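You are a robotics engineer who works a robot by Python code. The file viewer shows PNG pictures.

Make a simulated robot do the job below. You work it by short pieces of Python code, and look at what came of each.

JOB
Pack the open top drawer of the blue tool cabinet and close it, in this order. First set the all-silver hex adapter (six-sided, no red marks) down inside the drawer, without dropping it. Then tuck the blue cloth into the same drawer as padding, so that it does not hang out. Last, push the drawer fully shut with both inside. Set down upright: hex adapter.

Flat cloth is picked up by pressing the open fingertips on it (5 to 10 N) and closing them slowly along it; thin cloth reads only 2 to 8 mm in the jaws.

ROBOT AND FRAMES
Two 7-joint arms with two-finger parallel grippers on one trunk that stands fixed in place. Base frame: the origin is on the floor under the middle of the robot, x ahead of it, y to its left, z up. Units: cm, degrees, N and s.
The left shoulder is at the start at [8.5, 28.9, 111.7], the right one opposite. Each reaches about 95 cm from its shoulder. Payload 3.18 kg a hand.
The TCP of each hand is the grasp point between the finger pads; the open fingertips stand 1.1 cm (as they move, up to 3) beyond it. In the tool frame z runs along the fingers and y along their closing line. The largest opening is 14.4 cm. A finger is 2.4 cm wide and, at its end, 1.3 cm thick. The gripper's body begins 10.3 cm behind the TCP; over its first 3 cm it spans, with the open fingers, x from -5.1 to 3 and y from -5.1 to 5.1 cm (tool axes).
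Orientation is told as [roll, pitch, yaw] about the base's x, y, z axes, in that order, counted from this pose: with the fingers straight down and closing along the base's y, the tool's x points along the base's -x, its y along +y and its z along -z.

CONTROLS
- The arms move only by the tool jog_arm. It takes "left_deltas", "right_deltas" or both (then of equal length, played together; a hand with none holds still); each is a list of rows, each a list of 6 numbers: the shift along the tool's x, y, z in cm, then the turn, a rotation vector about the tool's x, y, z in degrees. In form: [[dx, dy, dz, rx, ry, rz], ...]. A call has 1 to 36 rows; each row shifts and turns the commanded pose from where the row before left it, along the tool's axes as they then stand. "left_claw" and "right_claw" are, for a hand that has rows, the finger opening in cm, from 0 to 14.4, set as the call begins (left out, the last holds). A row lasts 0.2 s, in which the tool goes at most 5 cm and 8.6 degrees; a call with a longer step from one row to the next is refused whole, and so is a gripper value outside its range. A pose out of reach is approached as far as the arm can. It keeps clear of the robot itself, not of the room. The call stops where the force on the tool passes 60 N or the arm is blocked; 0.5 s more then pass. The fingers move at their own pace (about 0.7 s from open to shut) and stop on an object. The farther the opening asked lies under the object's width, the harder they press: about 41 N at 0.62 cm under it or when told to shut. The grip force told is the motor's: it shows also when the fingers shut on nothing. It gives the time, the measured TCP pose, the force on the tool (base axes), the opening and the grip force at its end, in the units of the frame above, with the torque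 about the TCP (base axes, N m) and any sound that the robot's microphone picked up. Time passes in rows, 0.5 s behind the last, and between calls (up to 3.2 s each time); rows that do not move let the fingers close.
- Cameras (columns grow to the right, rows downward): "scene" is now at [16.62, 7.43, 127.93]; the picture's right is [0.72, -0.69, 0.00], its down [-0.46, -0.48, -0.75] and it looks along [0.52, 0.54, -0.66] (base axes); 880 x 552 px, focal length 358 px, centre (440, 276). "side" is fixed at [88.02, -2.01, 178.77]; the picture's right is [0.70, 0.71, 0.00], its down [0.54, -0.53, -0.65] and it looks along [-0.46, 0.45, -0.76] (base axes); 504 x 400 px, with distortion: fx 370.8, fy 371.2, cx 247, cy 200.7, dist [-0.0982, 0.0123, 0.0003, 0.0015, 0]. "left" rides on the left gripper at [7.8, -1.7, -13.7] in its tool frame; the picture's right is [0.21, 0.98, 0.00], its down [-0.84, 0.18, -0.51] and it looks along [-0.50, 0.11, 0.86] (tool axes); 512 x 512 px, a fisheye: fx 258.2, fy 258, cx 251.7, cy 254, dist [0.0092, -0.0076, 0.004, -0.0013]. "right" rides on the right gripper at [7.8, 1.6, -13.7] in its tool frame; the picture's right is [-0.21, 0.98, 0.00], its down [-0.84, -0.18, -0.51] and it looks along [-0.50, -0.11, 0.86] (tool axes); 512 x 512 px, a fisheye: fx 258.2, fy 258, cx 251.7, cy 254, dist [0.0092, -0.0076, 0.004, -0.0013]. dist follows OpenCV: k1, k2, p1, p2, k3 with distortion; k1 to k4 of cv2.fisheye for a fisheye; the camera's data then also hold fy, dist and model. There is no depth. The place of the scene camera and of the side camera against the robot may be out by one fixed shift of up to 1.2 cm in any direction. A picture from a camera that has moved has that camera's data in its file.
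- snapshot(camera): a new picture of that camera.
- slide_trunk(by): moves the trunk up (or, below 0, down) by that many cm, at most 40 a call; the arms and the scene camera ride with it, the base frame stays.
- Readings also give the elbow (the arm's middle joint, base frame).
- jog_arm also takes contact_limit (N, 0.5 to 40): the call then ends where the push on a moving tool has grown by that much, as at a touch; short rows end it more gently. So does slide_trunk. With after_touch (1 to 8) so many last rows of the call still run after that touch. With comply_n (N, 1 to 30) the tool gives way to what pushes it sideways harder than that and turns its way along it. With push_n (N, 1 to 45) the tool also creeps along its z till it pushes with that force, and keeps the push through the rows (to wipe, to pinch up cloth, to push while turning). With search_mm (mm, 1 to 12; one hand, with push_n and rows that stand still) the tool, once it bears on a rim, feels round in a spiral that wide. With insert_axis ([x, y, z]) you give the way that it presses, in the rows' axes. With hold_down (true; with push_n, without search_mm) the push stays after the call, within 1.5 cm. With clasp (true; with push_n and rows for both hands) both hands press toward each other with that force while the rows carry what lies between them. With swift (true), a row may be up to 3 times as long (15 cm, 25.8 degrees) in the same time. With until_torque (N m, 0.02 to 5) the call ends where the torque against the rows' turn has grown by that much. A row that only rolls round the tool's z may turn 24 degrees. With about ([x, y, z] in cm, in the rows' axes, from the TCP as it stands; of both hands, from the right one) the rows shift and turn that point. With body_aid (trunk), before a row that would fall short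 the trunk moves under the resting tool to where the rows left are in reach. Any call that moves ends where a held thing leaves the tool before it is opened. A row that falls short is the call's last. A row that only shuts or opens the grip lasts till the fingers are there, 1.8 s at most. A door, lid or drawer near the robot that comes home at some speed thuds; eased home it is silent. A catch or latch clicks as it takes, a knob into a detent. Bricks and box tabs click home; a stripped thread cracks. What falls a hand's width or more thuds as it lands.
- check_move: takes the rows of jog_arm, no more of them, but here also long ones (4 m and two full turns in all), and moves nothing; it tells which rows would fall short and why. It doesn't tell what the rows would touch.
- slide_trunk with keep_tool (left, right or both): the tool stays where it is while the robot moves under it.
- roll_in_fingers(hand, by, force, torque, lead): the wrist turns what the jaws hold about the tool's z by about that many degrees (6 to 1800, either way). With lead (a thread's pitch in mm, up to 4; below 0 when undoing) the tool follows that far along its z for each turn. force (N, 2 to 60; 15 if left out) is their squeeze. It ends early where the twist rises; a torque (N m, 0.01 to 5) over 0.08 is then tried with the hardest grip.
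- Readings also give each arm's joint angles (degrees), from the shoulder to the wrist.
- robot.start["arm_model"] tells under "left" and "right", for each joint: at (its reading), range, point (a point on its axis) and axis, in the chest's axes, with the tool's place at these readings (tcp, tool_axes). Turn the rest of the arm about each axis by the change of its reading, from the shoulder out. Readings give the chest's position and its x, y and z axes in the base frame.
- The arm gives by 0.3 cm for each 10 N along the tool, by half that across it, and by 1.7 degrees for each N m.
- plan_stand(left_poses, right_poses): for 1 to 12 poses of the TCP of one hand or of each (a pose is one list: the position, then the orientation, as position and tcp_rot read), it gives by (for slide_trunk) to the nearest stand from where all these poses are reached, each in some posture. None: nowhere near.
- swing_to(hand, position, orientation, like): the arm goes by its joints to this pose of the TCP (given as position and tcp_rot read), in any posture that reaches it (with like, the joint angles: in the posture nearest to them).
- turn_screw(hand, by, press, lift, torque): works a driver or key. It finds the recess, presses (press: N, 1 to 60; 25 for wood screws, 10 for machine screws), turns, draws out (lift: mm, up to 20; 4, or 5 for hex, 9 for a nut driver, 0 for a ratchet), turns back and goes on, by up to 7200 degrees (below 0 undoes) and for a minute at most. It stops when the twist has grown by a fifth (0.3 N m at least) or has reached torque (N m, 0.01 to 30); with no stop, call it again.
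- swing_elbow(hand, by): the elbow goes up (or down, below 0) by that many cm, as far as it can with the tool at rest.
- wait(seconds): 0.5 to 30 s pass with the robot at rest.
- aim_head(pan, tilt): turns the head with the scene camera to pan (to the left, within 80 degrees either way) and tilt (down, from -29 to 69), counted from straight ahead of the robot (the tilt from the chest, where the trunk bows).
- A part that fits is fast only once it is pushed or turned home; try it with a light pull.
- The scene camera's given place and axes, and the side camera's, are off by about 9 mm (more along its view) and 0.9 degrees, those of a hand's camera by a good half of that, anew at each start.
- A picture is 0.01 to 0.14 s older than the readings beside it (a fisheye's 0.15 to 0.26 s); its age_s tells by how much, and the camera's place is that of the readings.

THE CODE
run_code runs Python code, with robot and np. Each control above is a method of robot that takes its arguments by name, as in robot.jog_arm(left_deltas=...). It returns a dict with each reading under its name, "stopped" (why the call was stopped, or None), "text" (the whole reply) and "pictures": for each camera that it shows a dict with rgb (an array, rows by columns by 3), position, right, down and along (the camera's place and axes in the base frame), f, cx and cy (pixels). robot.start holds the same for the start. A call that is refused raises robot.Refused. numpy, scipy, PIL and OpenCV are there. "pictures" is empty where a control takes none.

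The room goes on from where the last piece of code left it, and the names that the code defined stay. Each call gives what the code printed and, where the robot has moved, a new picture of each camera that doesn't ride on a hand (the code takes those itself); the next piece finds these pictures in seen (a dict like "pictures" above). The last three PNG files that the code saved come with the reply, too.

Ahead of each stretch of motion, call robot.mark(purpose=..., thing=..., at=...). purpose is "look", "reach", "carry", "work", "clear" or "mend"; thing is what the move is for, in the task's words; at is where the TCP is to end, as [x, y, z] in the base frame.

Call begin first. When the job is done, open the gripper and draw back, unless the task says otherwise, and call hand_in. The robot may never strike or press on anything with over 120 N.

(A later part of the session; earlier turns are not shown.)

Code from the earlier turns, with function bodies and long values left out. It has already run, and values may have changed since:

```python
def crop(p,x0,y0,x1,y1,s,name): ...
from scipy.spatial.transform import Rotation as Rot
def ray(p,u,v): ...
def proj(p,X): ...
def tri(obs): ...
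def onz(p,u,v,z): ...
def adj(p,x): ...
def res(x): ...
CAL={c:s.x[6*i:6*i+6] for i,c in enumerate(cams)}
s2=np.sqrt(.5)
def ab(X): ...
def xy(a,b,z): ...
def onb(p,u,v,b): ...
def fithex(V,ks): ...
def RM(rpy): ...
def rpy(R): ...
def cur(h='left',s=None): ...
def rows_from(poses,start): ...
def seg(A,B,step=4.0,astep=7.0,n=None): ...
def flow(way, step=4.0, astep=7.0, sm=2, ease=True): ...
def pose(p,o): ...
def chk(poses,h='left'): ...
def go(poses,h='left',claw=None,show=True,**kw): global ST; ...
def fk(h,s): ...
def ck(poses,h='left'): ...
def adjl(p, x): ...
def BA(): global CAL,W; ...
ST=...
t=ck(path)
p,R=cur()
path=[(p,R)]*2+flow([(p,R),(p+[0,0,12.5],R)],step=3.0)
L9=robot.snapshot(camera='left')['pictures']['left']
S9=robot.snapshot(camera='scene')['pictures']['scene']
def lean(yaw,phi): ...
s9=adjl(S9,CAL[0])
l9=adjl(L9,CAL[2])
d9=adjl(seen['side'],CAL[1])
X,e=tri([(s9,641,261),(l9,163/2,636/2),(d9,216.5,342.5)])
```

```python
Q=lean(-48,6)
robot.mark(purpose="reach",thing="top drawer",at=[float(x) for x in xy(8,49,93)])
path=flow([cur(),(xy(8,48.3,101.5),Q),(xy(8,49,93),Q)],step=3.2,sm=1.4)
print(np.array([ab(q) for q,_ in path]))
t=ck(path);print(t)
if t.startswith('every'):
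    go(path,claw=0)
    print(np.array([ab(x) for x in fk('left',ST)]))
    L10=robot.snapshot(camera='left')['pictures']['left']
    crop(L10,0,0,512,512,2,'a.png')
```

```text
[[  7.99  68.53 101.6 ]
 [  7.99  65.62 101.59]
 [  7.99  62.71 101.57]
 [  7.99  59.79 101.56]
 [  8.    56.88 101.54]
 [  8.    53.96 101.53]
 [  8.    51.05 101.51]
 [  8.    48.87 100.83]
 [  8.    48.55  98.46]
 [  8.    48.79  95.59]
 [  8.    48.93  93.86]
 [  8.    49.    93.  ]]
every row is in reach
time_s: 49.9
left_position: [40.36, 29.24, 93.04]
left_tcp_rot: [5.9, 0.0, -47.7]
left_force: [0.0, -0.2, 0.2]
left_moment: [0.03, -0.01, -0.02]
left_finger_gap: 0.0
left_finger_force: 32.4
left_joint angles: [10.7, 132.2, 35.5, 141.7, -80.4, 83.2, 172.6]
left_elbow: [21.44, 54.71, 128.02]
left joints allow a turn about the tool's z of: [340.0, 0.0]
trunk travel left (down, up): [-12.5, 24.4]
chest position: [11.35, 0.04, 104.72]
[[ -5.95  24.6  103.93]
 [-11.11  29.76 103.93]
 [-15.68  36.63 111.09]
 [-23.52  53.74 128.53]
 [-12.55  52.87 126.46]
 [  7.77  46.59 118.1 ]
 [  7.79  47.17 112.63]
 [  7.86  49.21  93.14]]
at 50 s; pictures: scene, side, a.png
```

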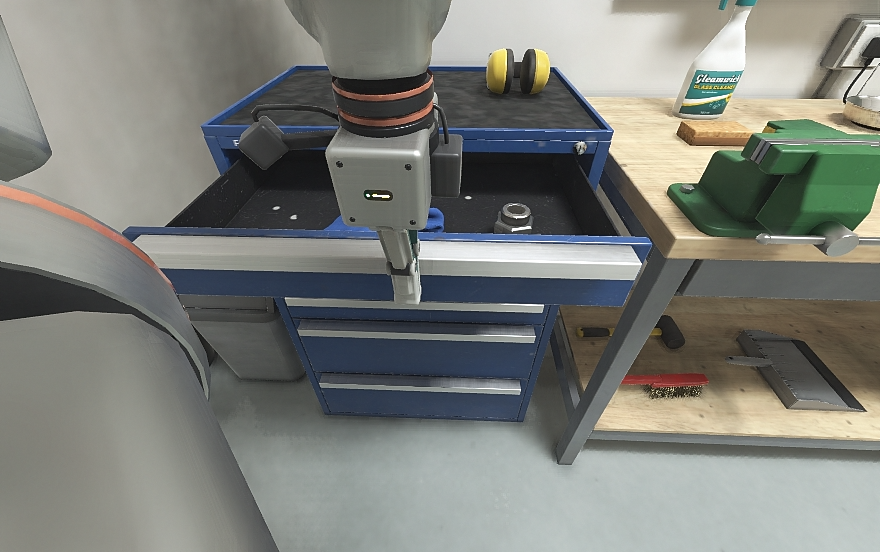

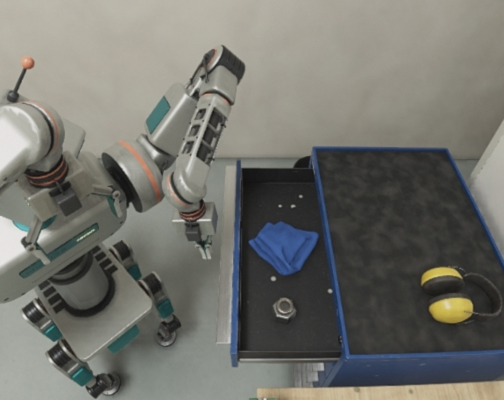

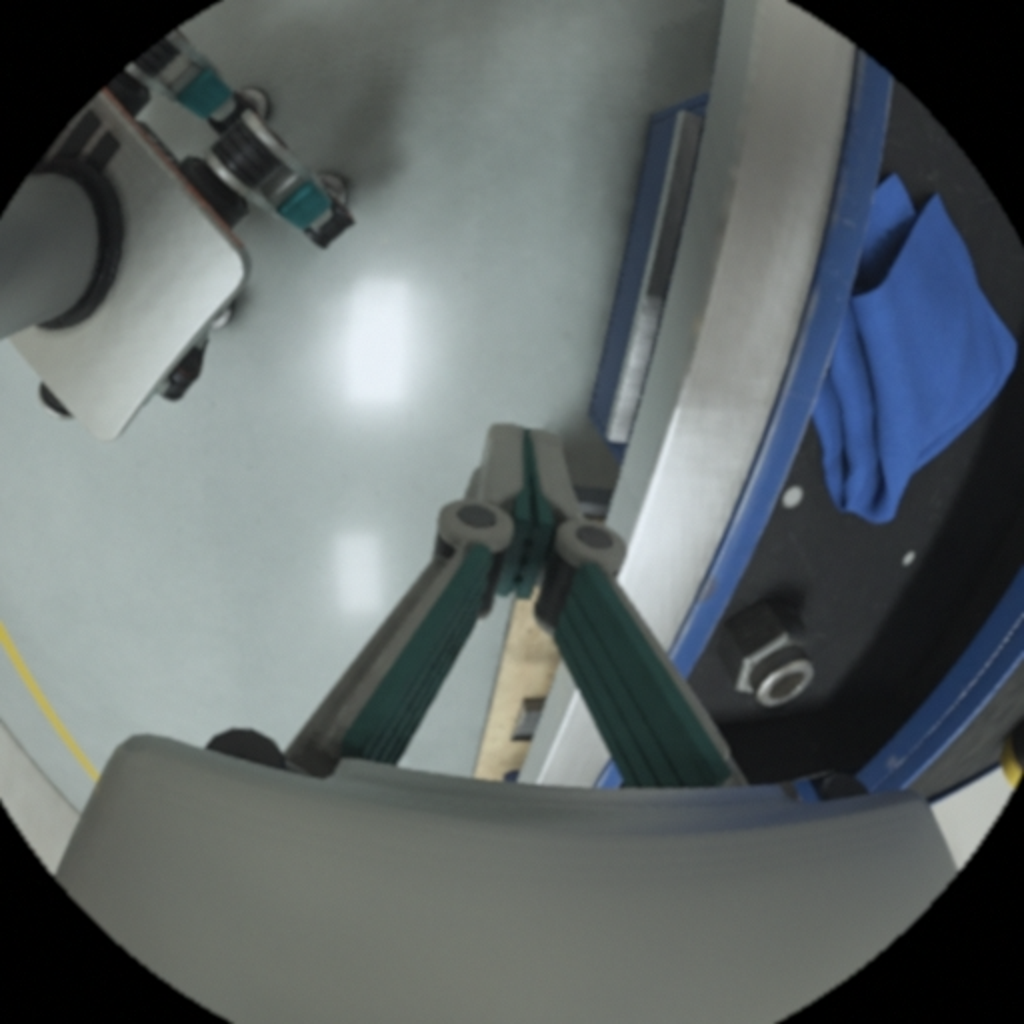

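```python
robot.mark(purpose="work",thing="top drawer",at=[float(x) for x in xy(8,76.8,93)])
bs=49.2+np.cumsum([0.7]*4+[0.9,1.1]+[1.3]*13+[1.0,0.7,0.4])
path=[(xy(8,b,93),Q) for b in bs]
t=ck(path);print(bs[-1],t)
if t.startswith('every'):
    go(path)
    print(ab(ST['left_position']))
    L11=robot.snapshot(camera='left')['pictures']['left']
    crop(L11,0,0,512,512,2,'a.png')
```

```text
73.0 every row is in reach
time_s: 54.7
left_position: [57.1, 45.71, 92.97]
left_tcp_rot: [5.8, 0.8, -48.1]
left_force: [-6.3, -1.9, 2.3]
left_moment: [0.03, 0.08, 0.05]
left_finger_gap: 0.0
left_finger_force: 32.5
left_joint angles: [2.2, 129.7, 20.2, 106.6, -87.2, 87.3, 134.5]
left_elbow: [24.91, 55.9, 125.11]
left joints allow a turn about the tool's z of: [300.0, -40.0]
trunk travel left (down, up): [-12.5, 24.4]
chest position: [11.49, -0.04, 104.51]
[ 8.05 72.7  92.97]
at 55 s; pictures: scene, side, a.png
```

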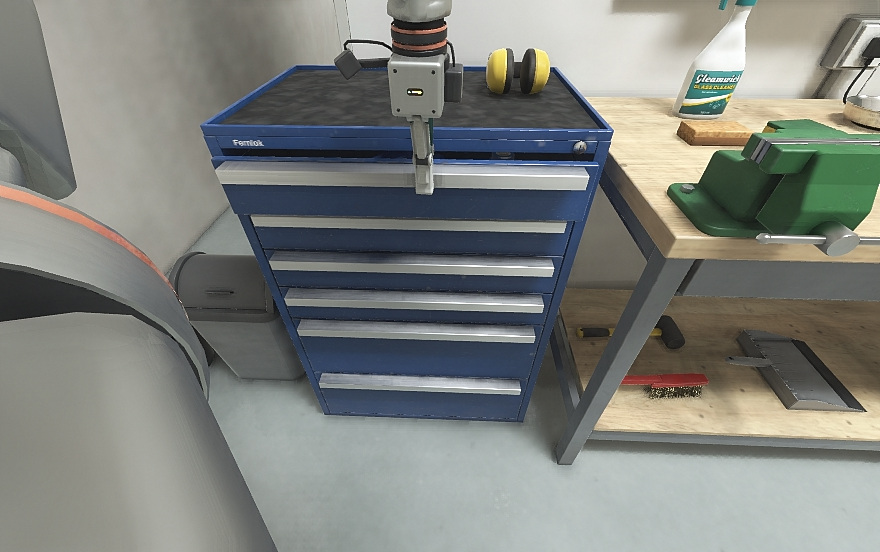

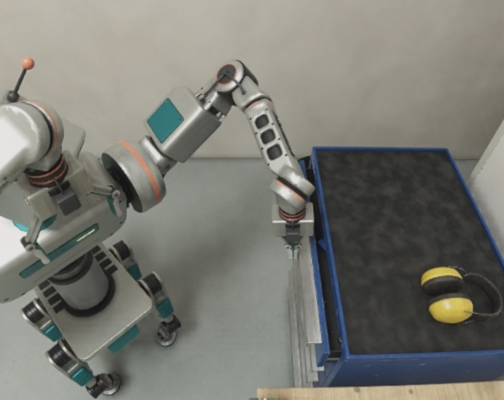

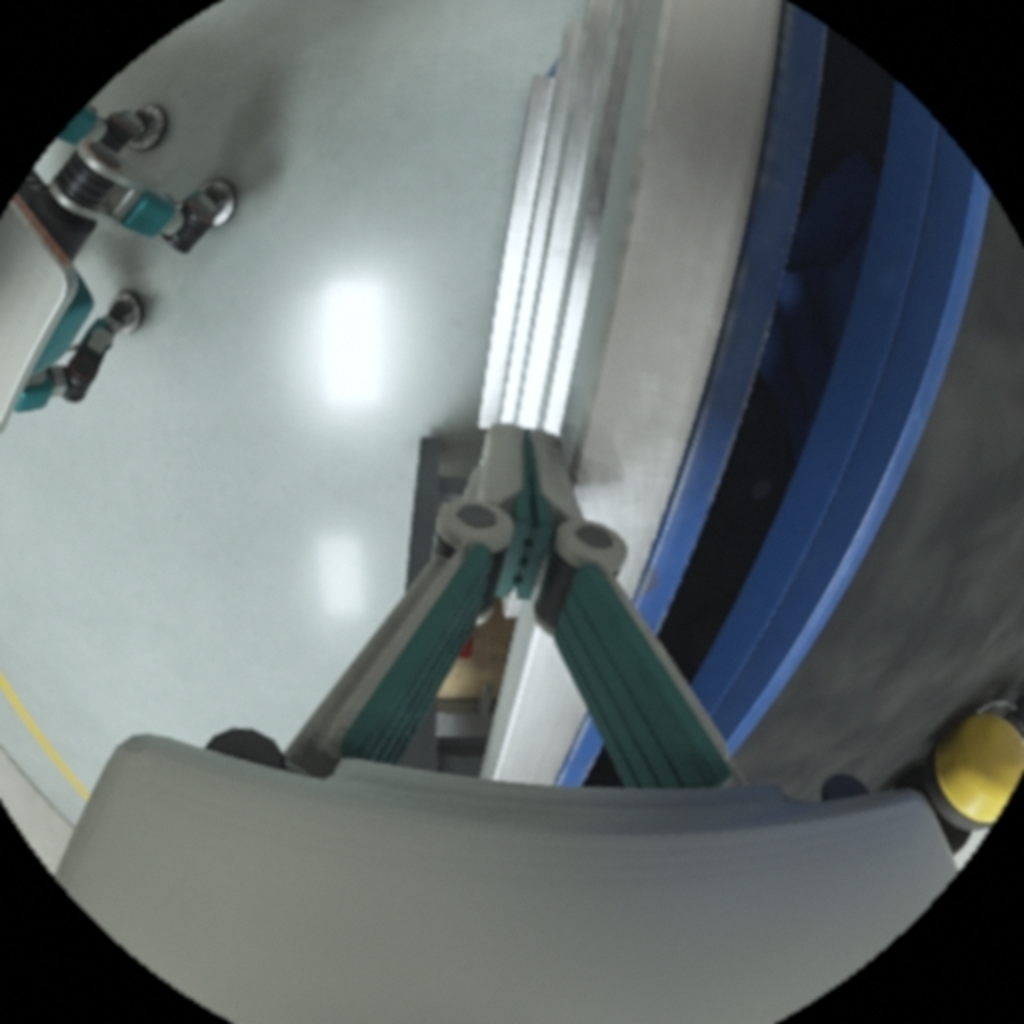

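```python
p,R=cur()
n=np.array([s2,s2,0])
path=[(p+n*d,R) for d in np.cumsum([0.5]*6+[0.3]*9)]
go(path,contact_limit=18)
print(ab(ST['left_position']))
L12=robot.snapshot(camera='left')['pictures']['left']
crop(L12,0,0,512,512,2,'a.png')
crop(robot.snapshot(camera='scene')['pictures']['scene'],190,100,630,300,3,'b.png')
```

```text
time_s: 57.9
left_position: [60.01, 48.53, 92.99]
left_tcp_rot: [5.7, 0.5, -48.3]
left_force: [-3.3, -2.1, 2.7]
left_moment: [-0.03, 0.02, 0.05]
left_finger_gap: 0.0
left_finger_force: 31.8
left_joint angles: [-1.9, 130.9, 20.3, 98.3, -85.5, 87.3, 127.9]
left_elbow: [26.56, 55.67, 124.54]
left joints allow a turn about the tool's z of: [300.0, -40.0]
trunk travel left (down, up): [-12.4, 24.5]
chest position: [11.52, -0.05, 104.51]
heard: click
stopped in row 13 (left hand): the force on the tool changed by as much as was asked; the commanded pose now lies on the row's line, as far along as the tool got
[ 8.12 76.75 92.99]
at 58 s; pictures: scene, side, a.png, b.png
```

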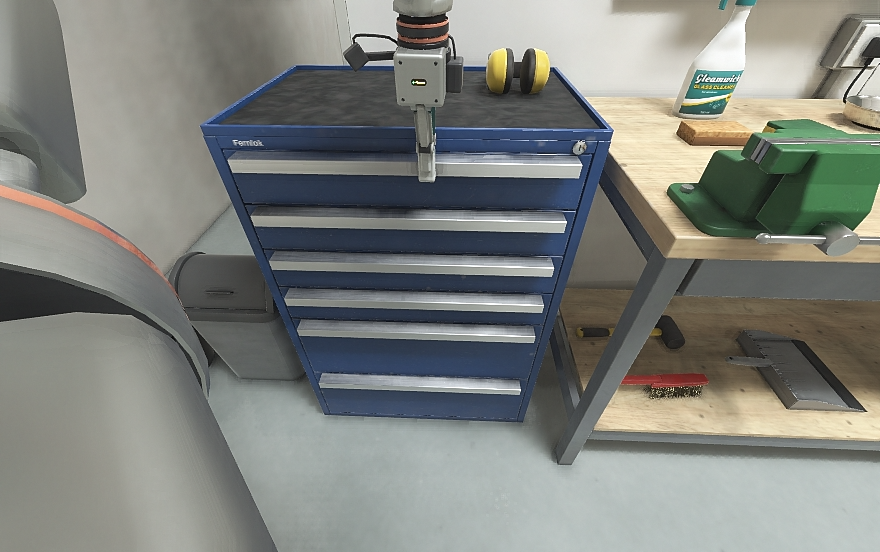

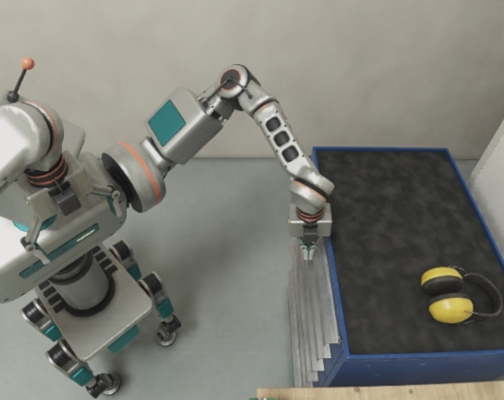

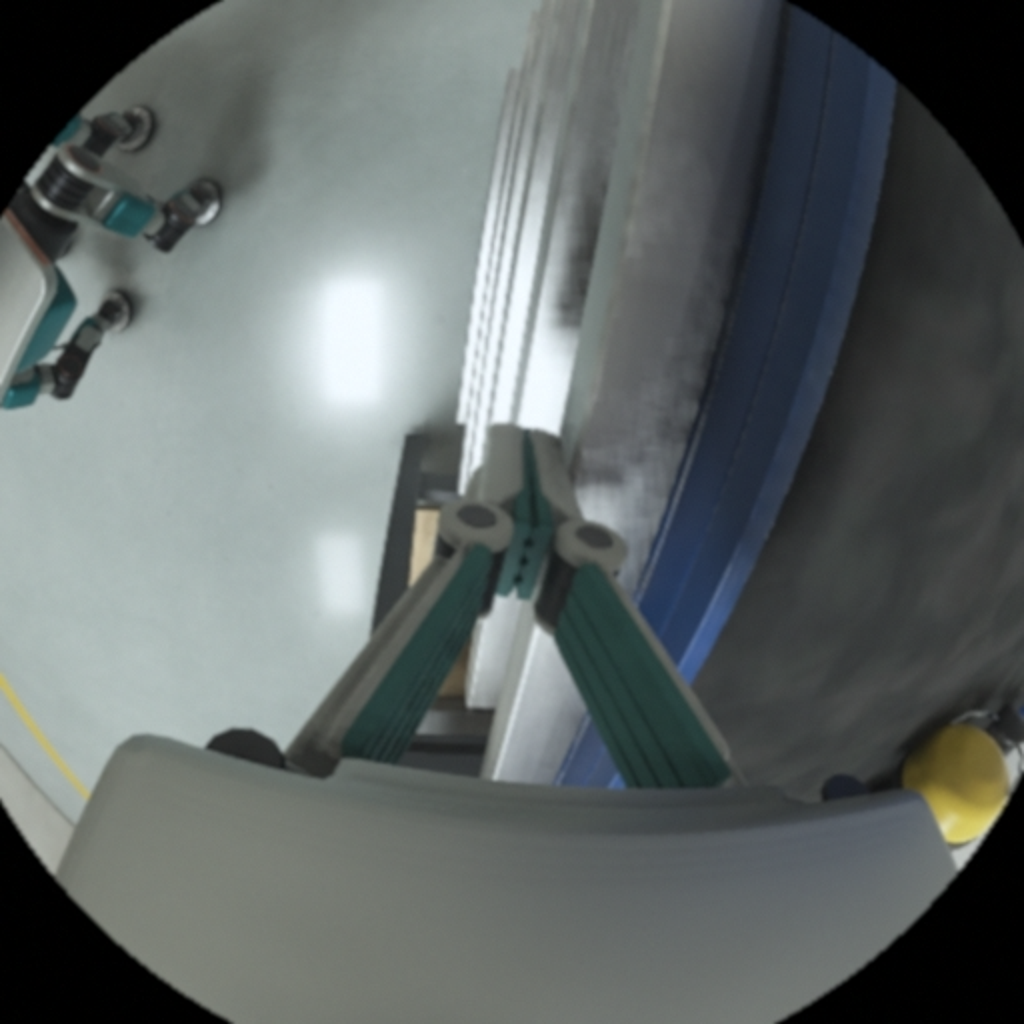

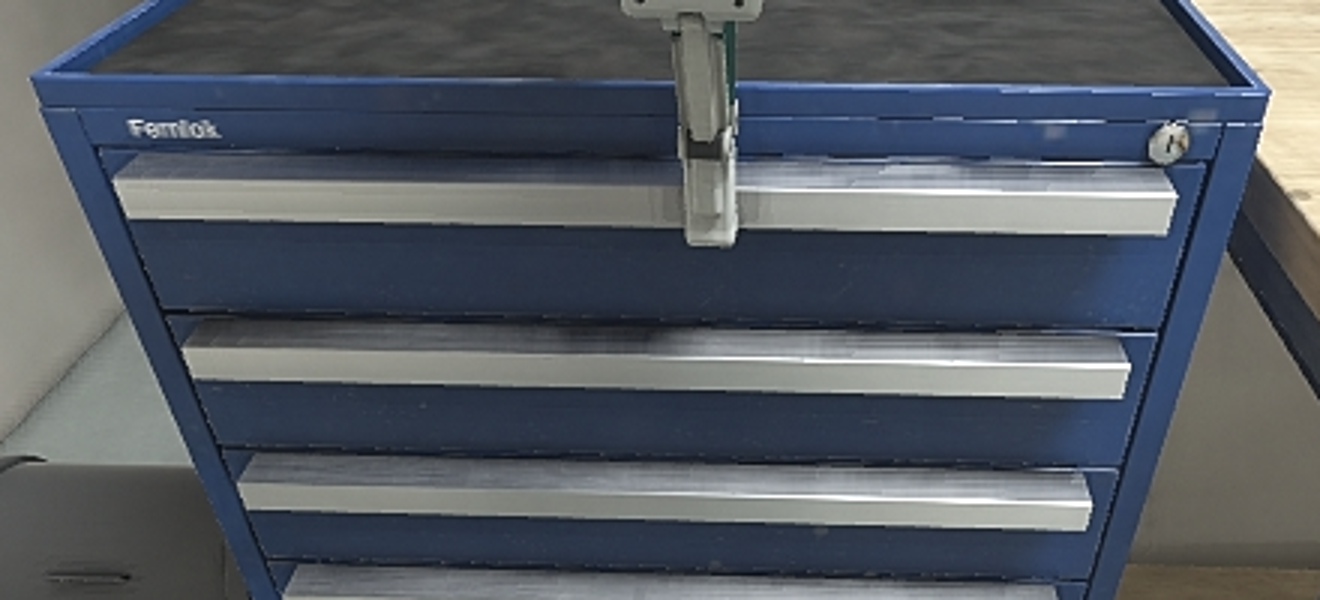

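```python
p,R=cur()
robot.mark(purpose="clear",thing="top drawer",at=[float(x) for x in xy(8,62,108)])
go(flow([(p,R),(xy(8,69,97),R)],step=3.2),show=False)
go(flow([cur(),(xy(8,62,108),R)],step=3.5),claw=14.4)
crop(robot.snapshot(camera='scene')['pictures']['scene'],190,40,630,300,3,'a.png')
crop(robot.snapshot(camera='side')['pictures']['side'],250,130,504,400,4,'b.png')
```

```text
time_s: 61.1
left_position: [49.8, 38.22, 108.0]
left_tcp_rot: [5.5, 0.3, -48.2]
left_force: [-0.3, 0.5, 0.7]
left_moment: [0.0, -0.02, -0.01]
left_finger_gap: 14.4
left_finger_force: 0.0
left_joint angles: [17.7, 136.0, 28.3, 108.4, -80.9, 107.8, 130.3]
left_elbow: [18.72, 53.09, 130.42]
left joints allow a turn about the tool's z of: [300.0, -40.0]
trunk travel left (down, up): [-12.4, 24.5]
chest position: [11.39, -0.01, 104.57]
at 61 s; pictures: scene, side, a.png, b.png
```

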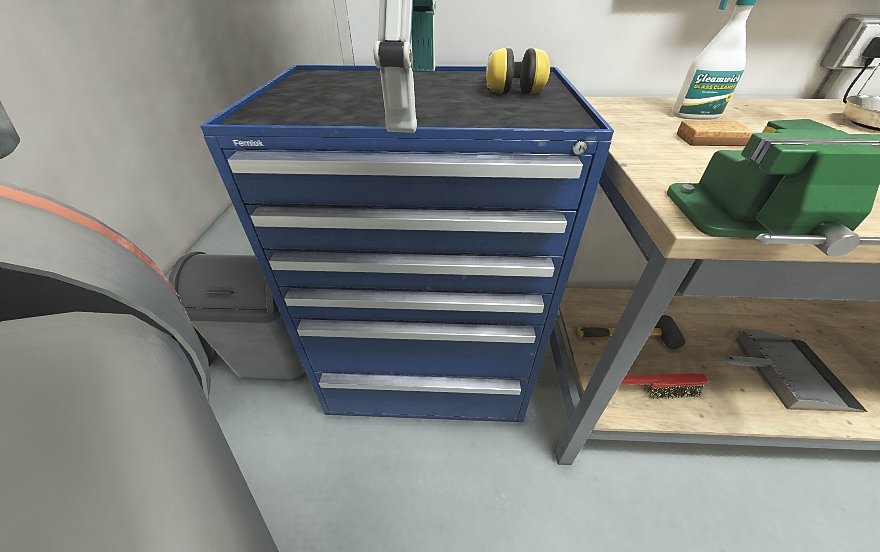

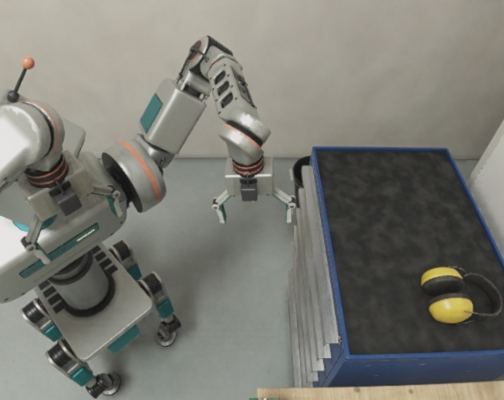

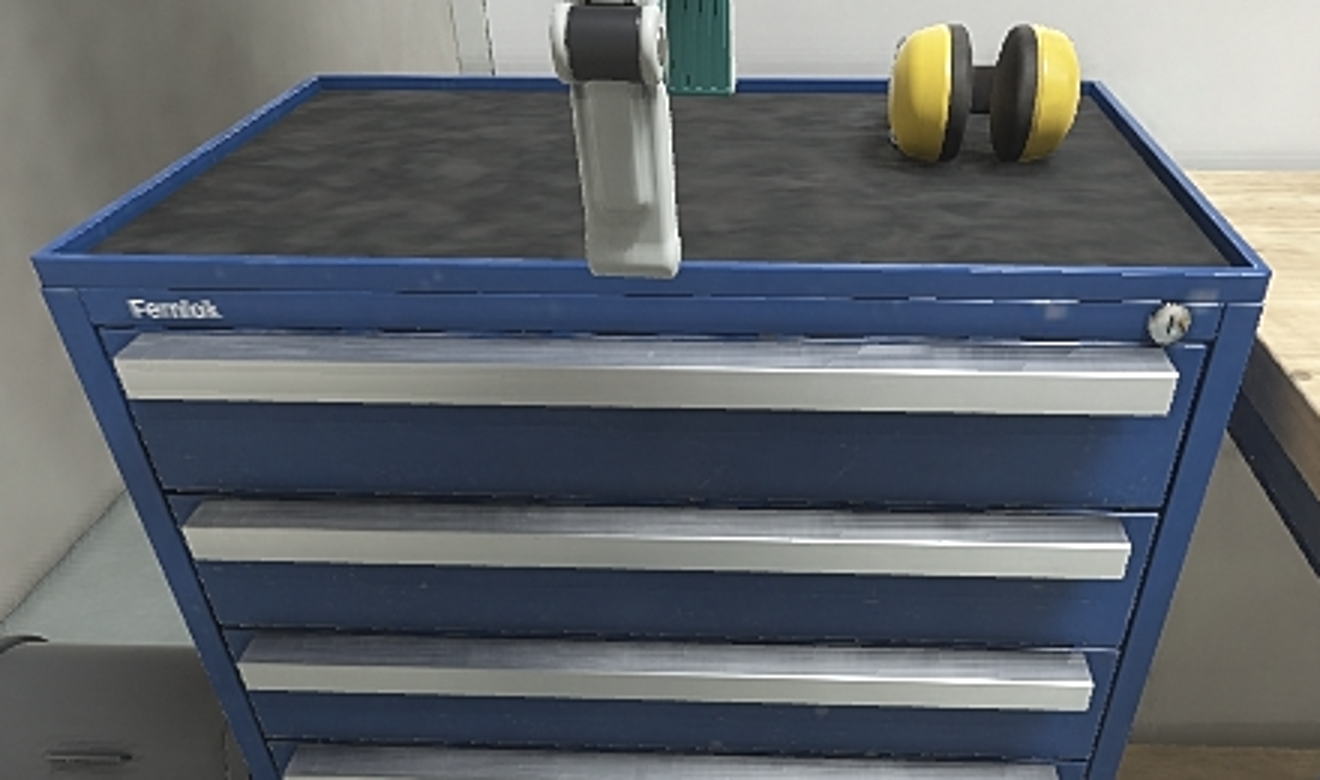

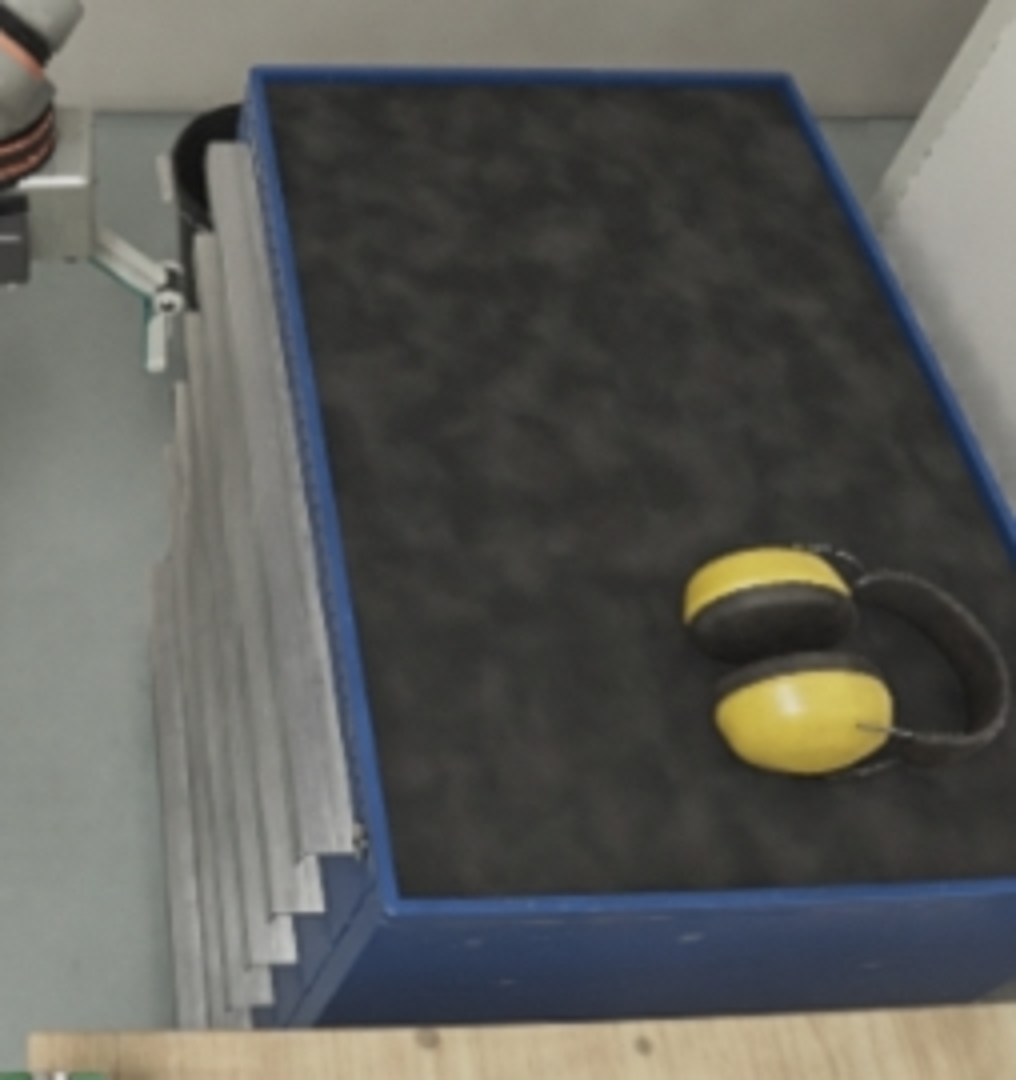

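Request:
hand_in()

```text
Handed in.
```

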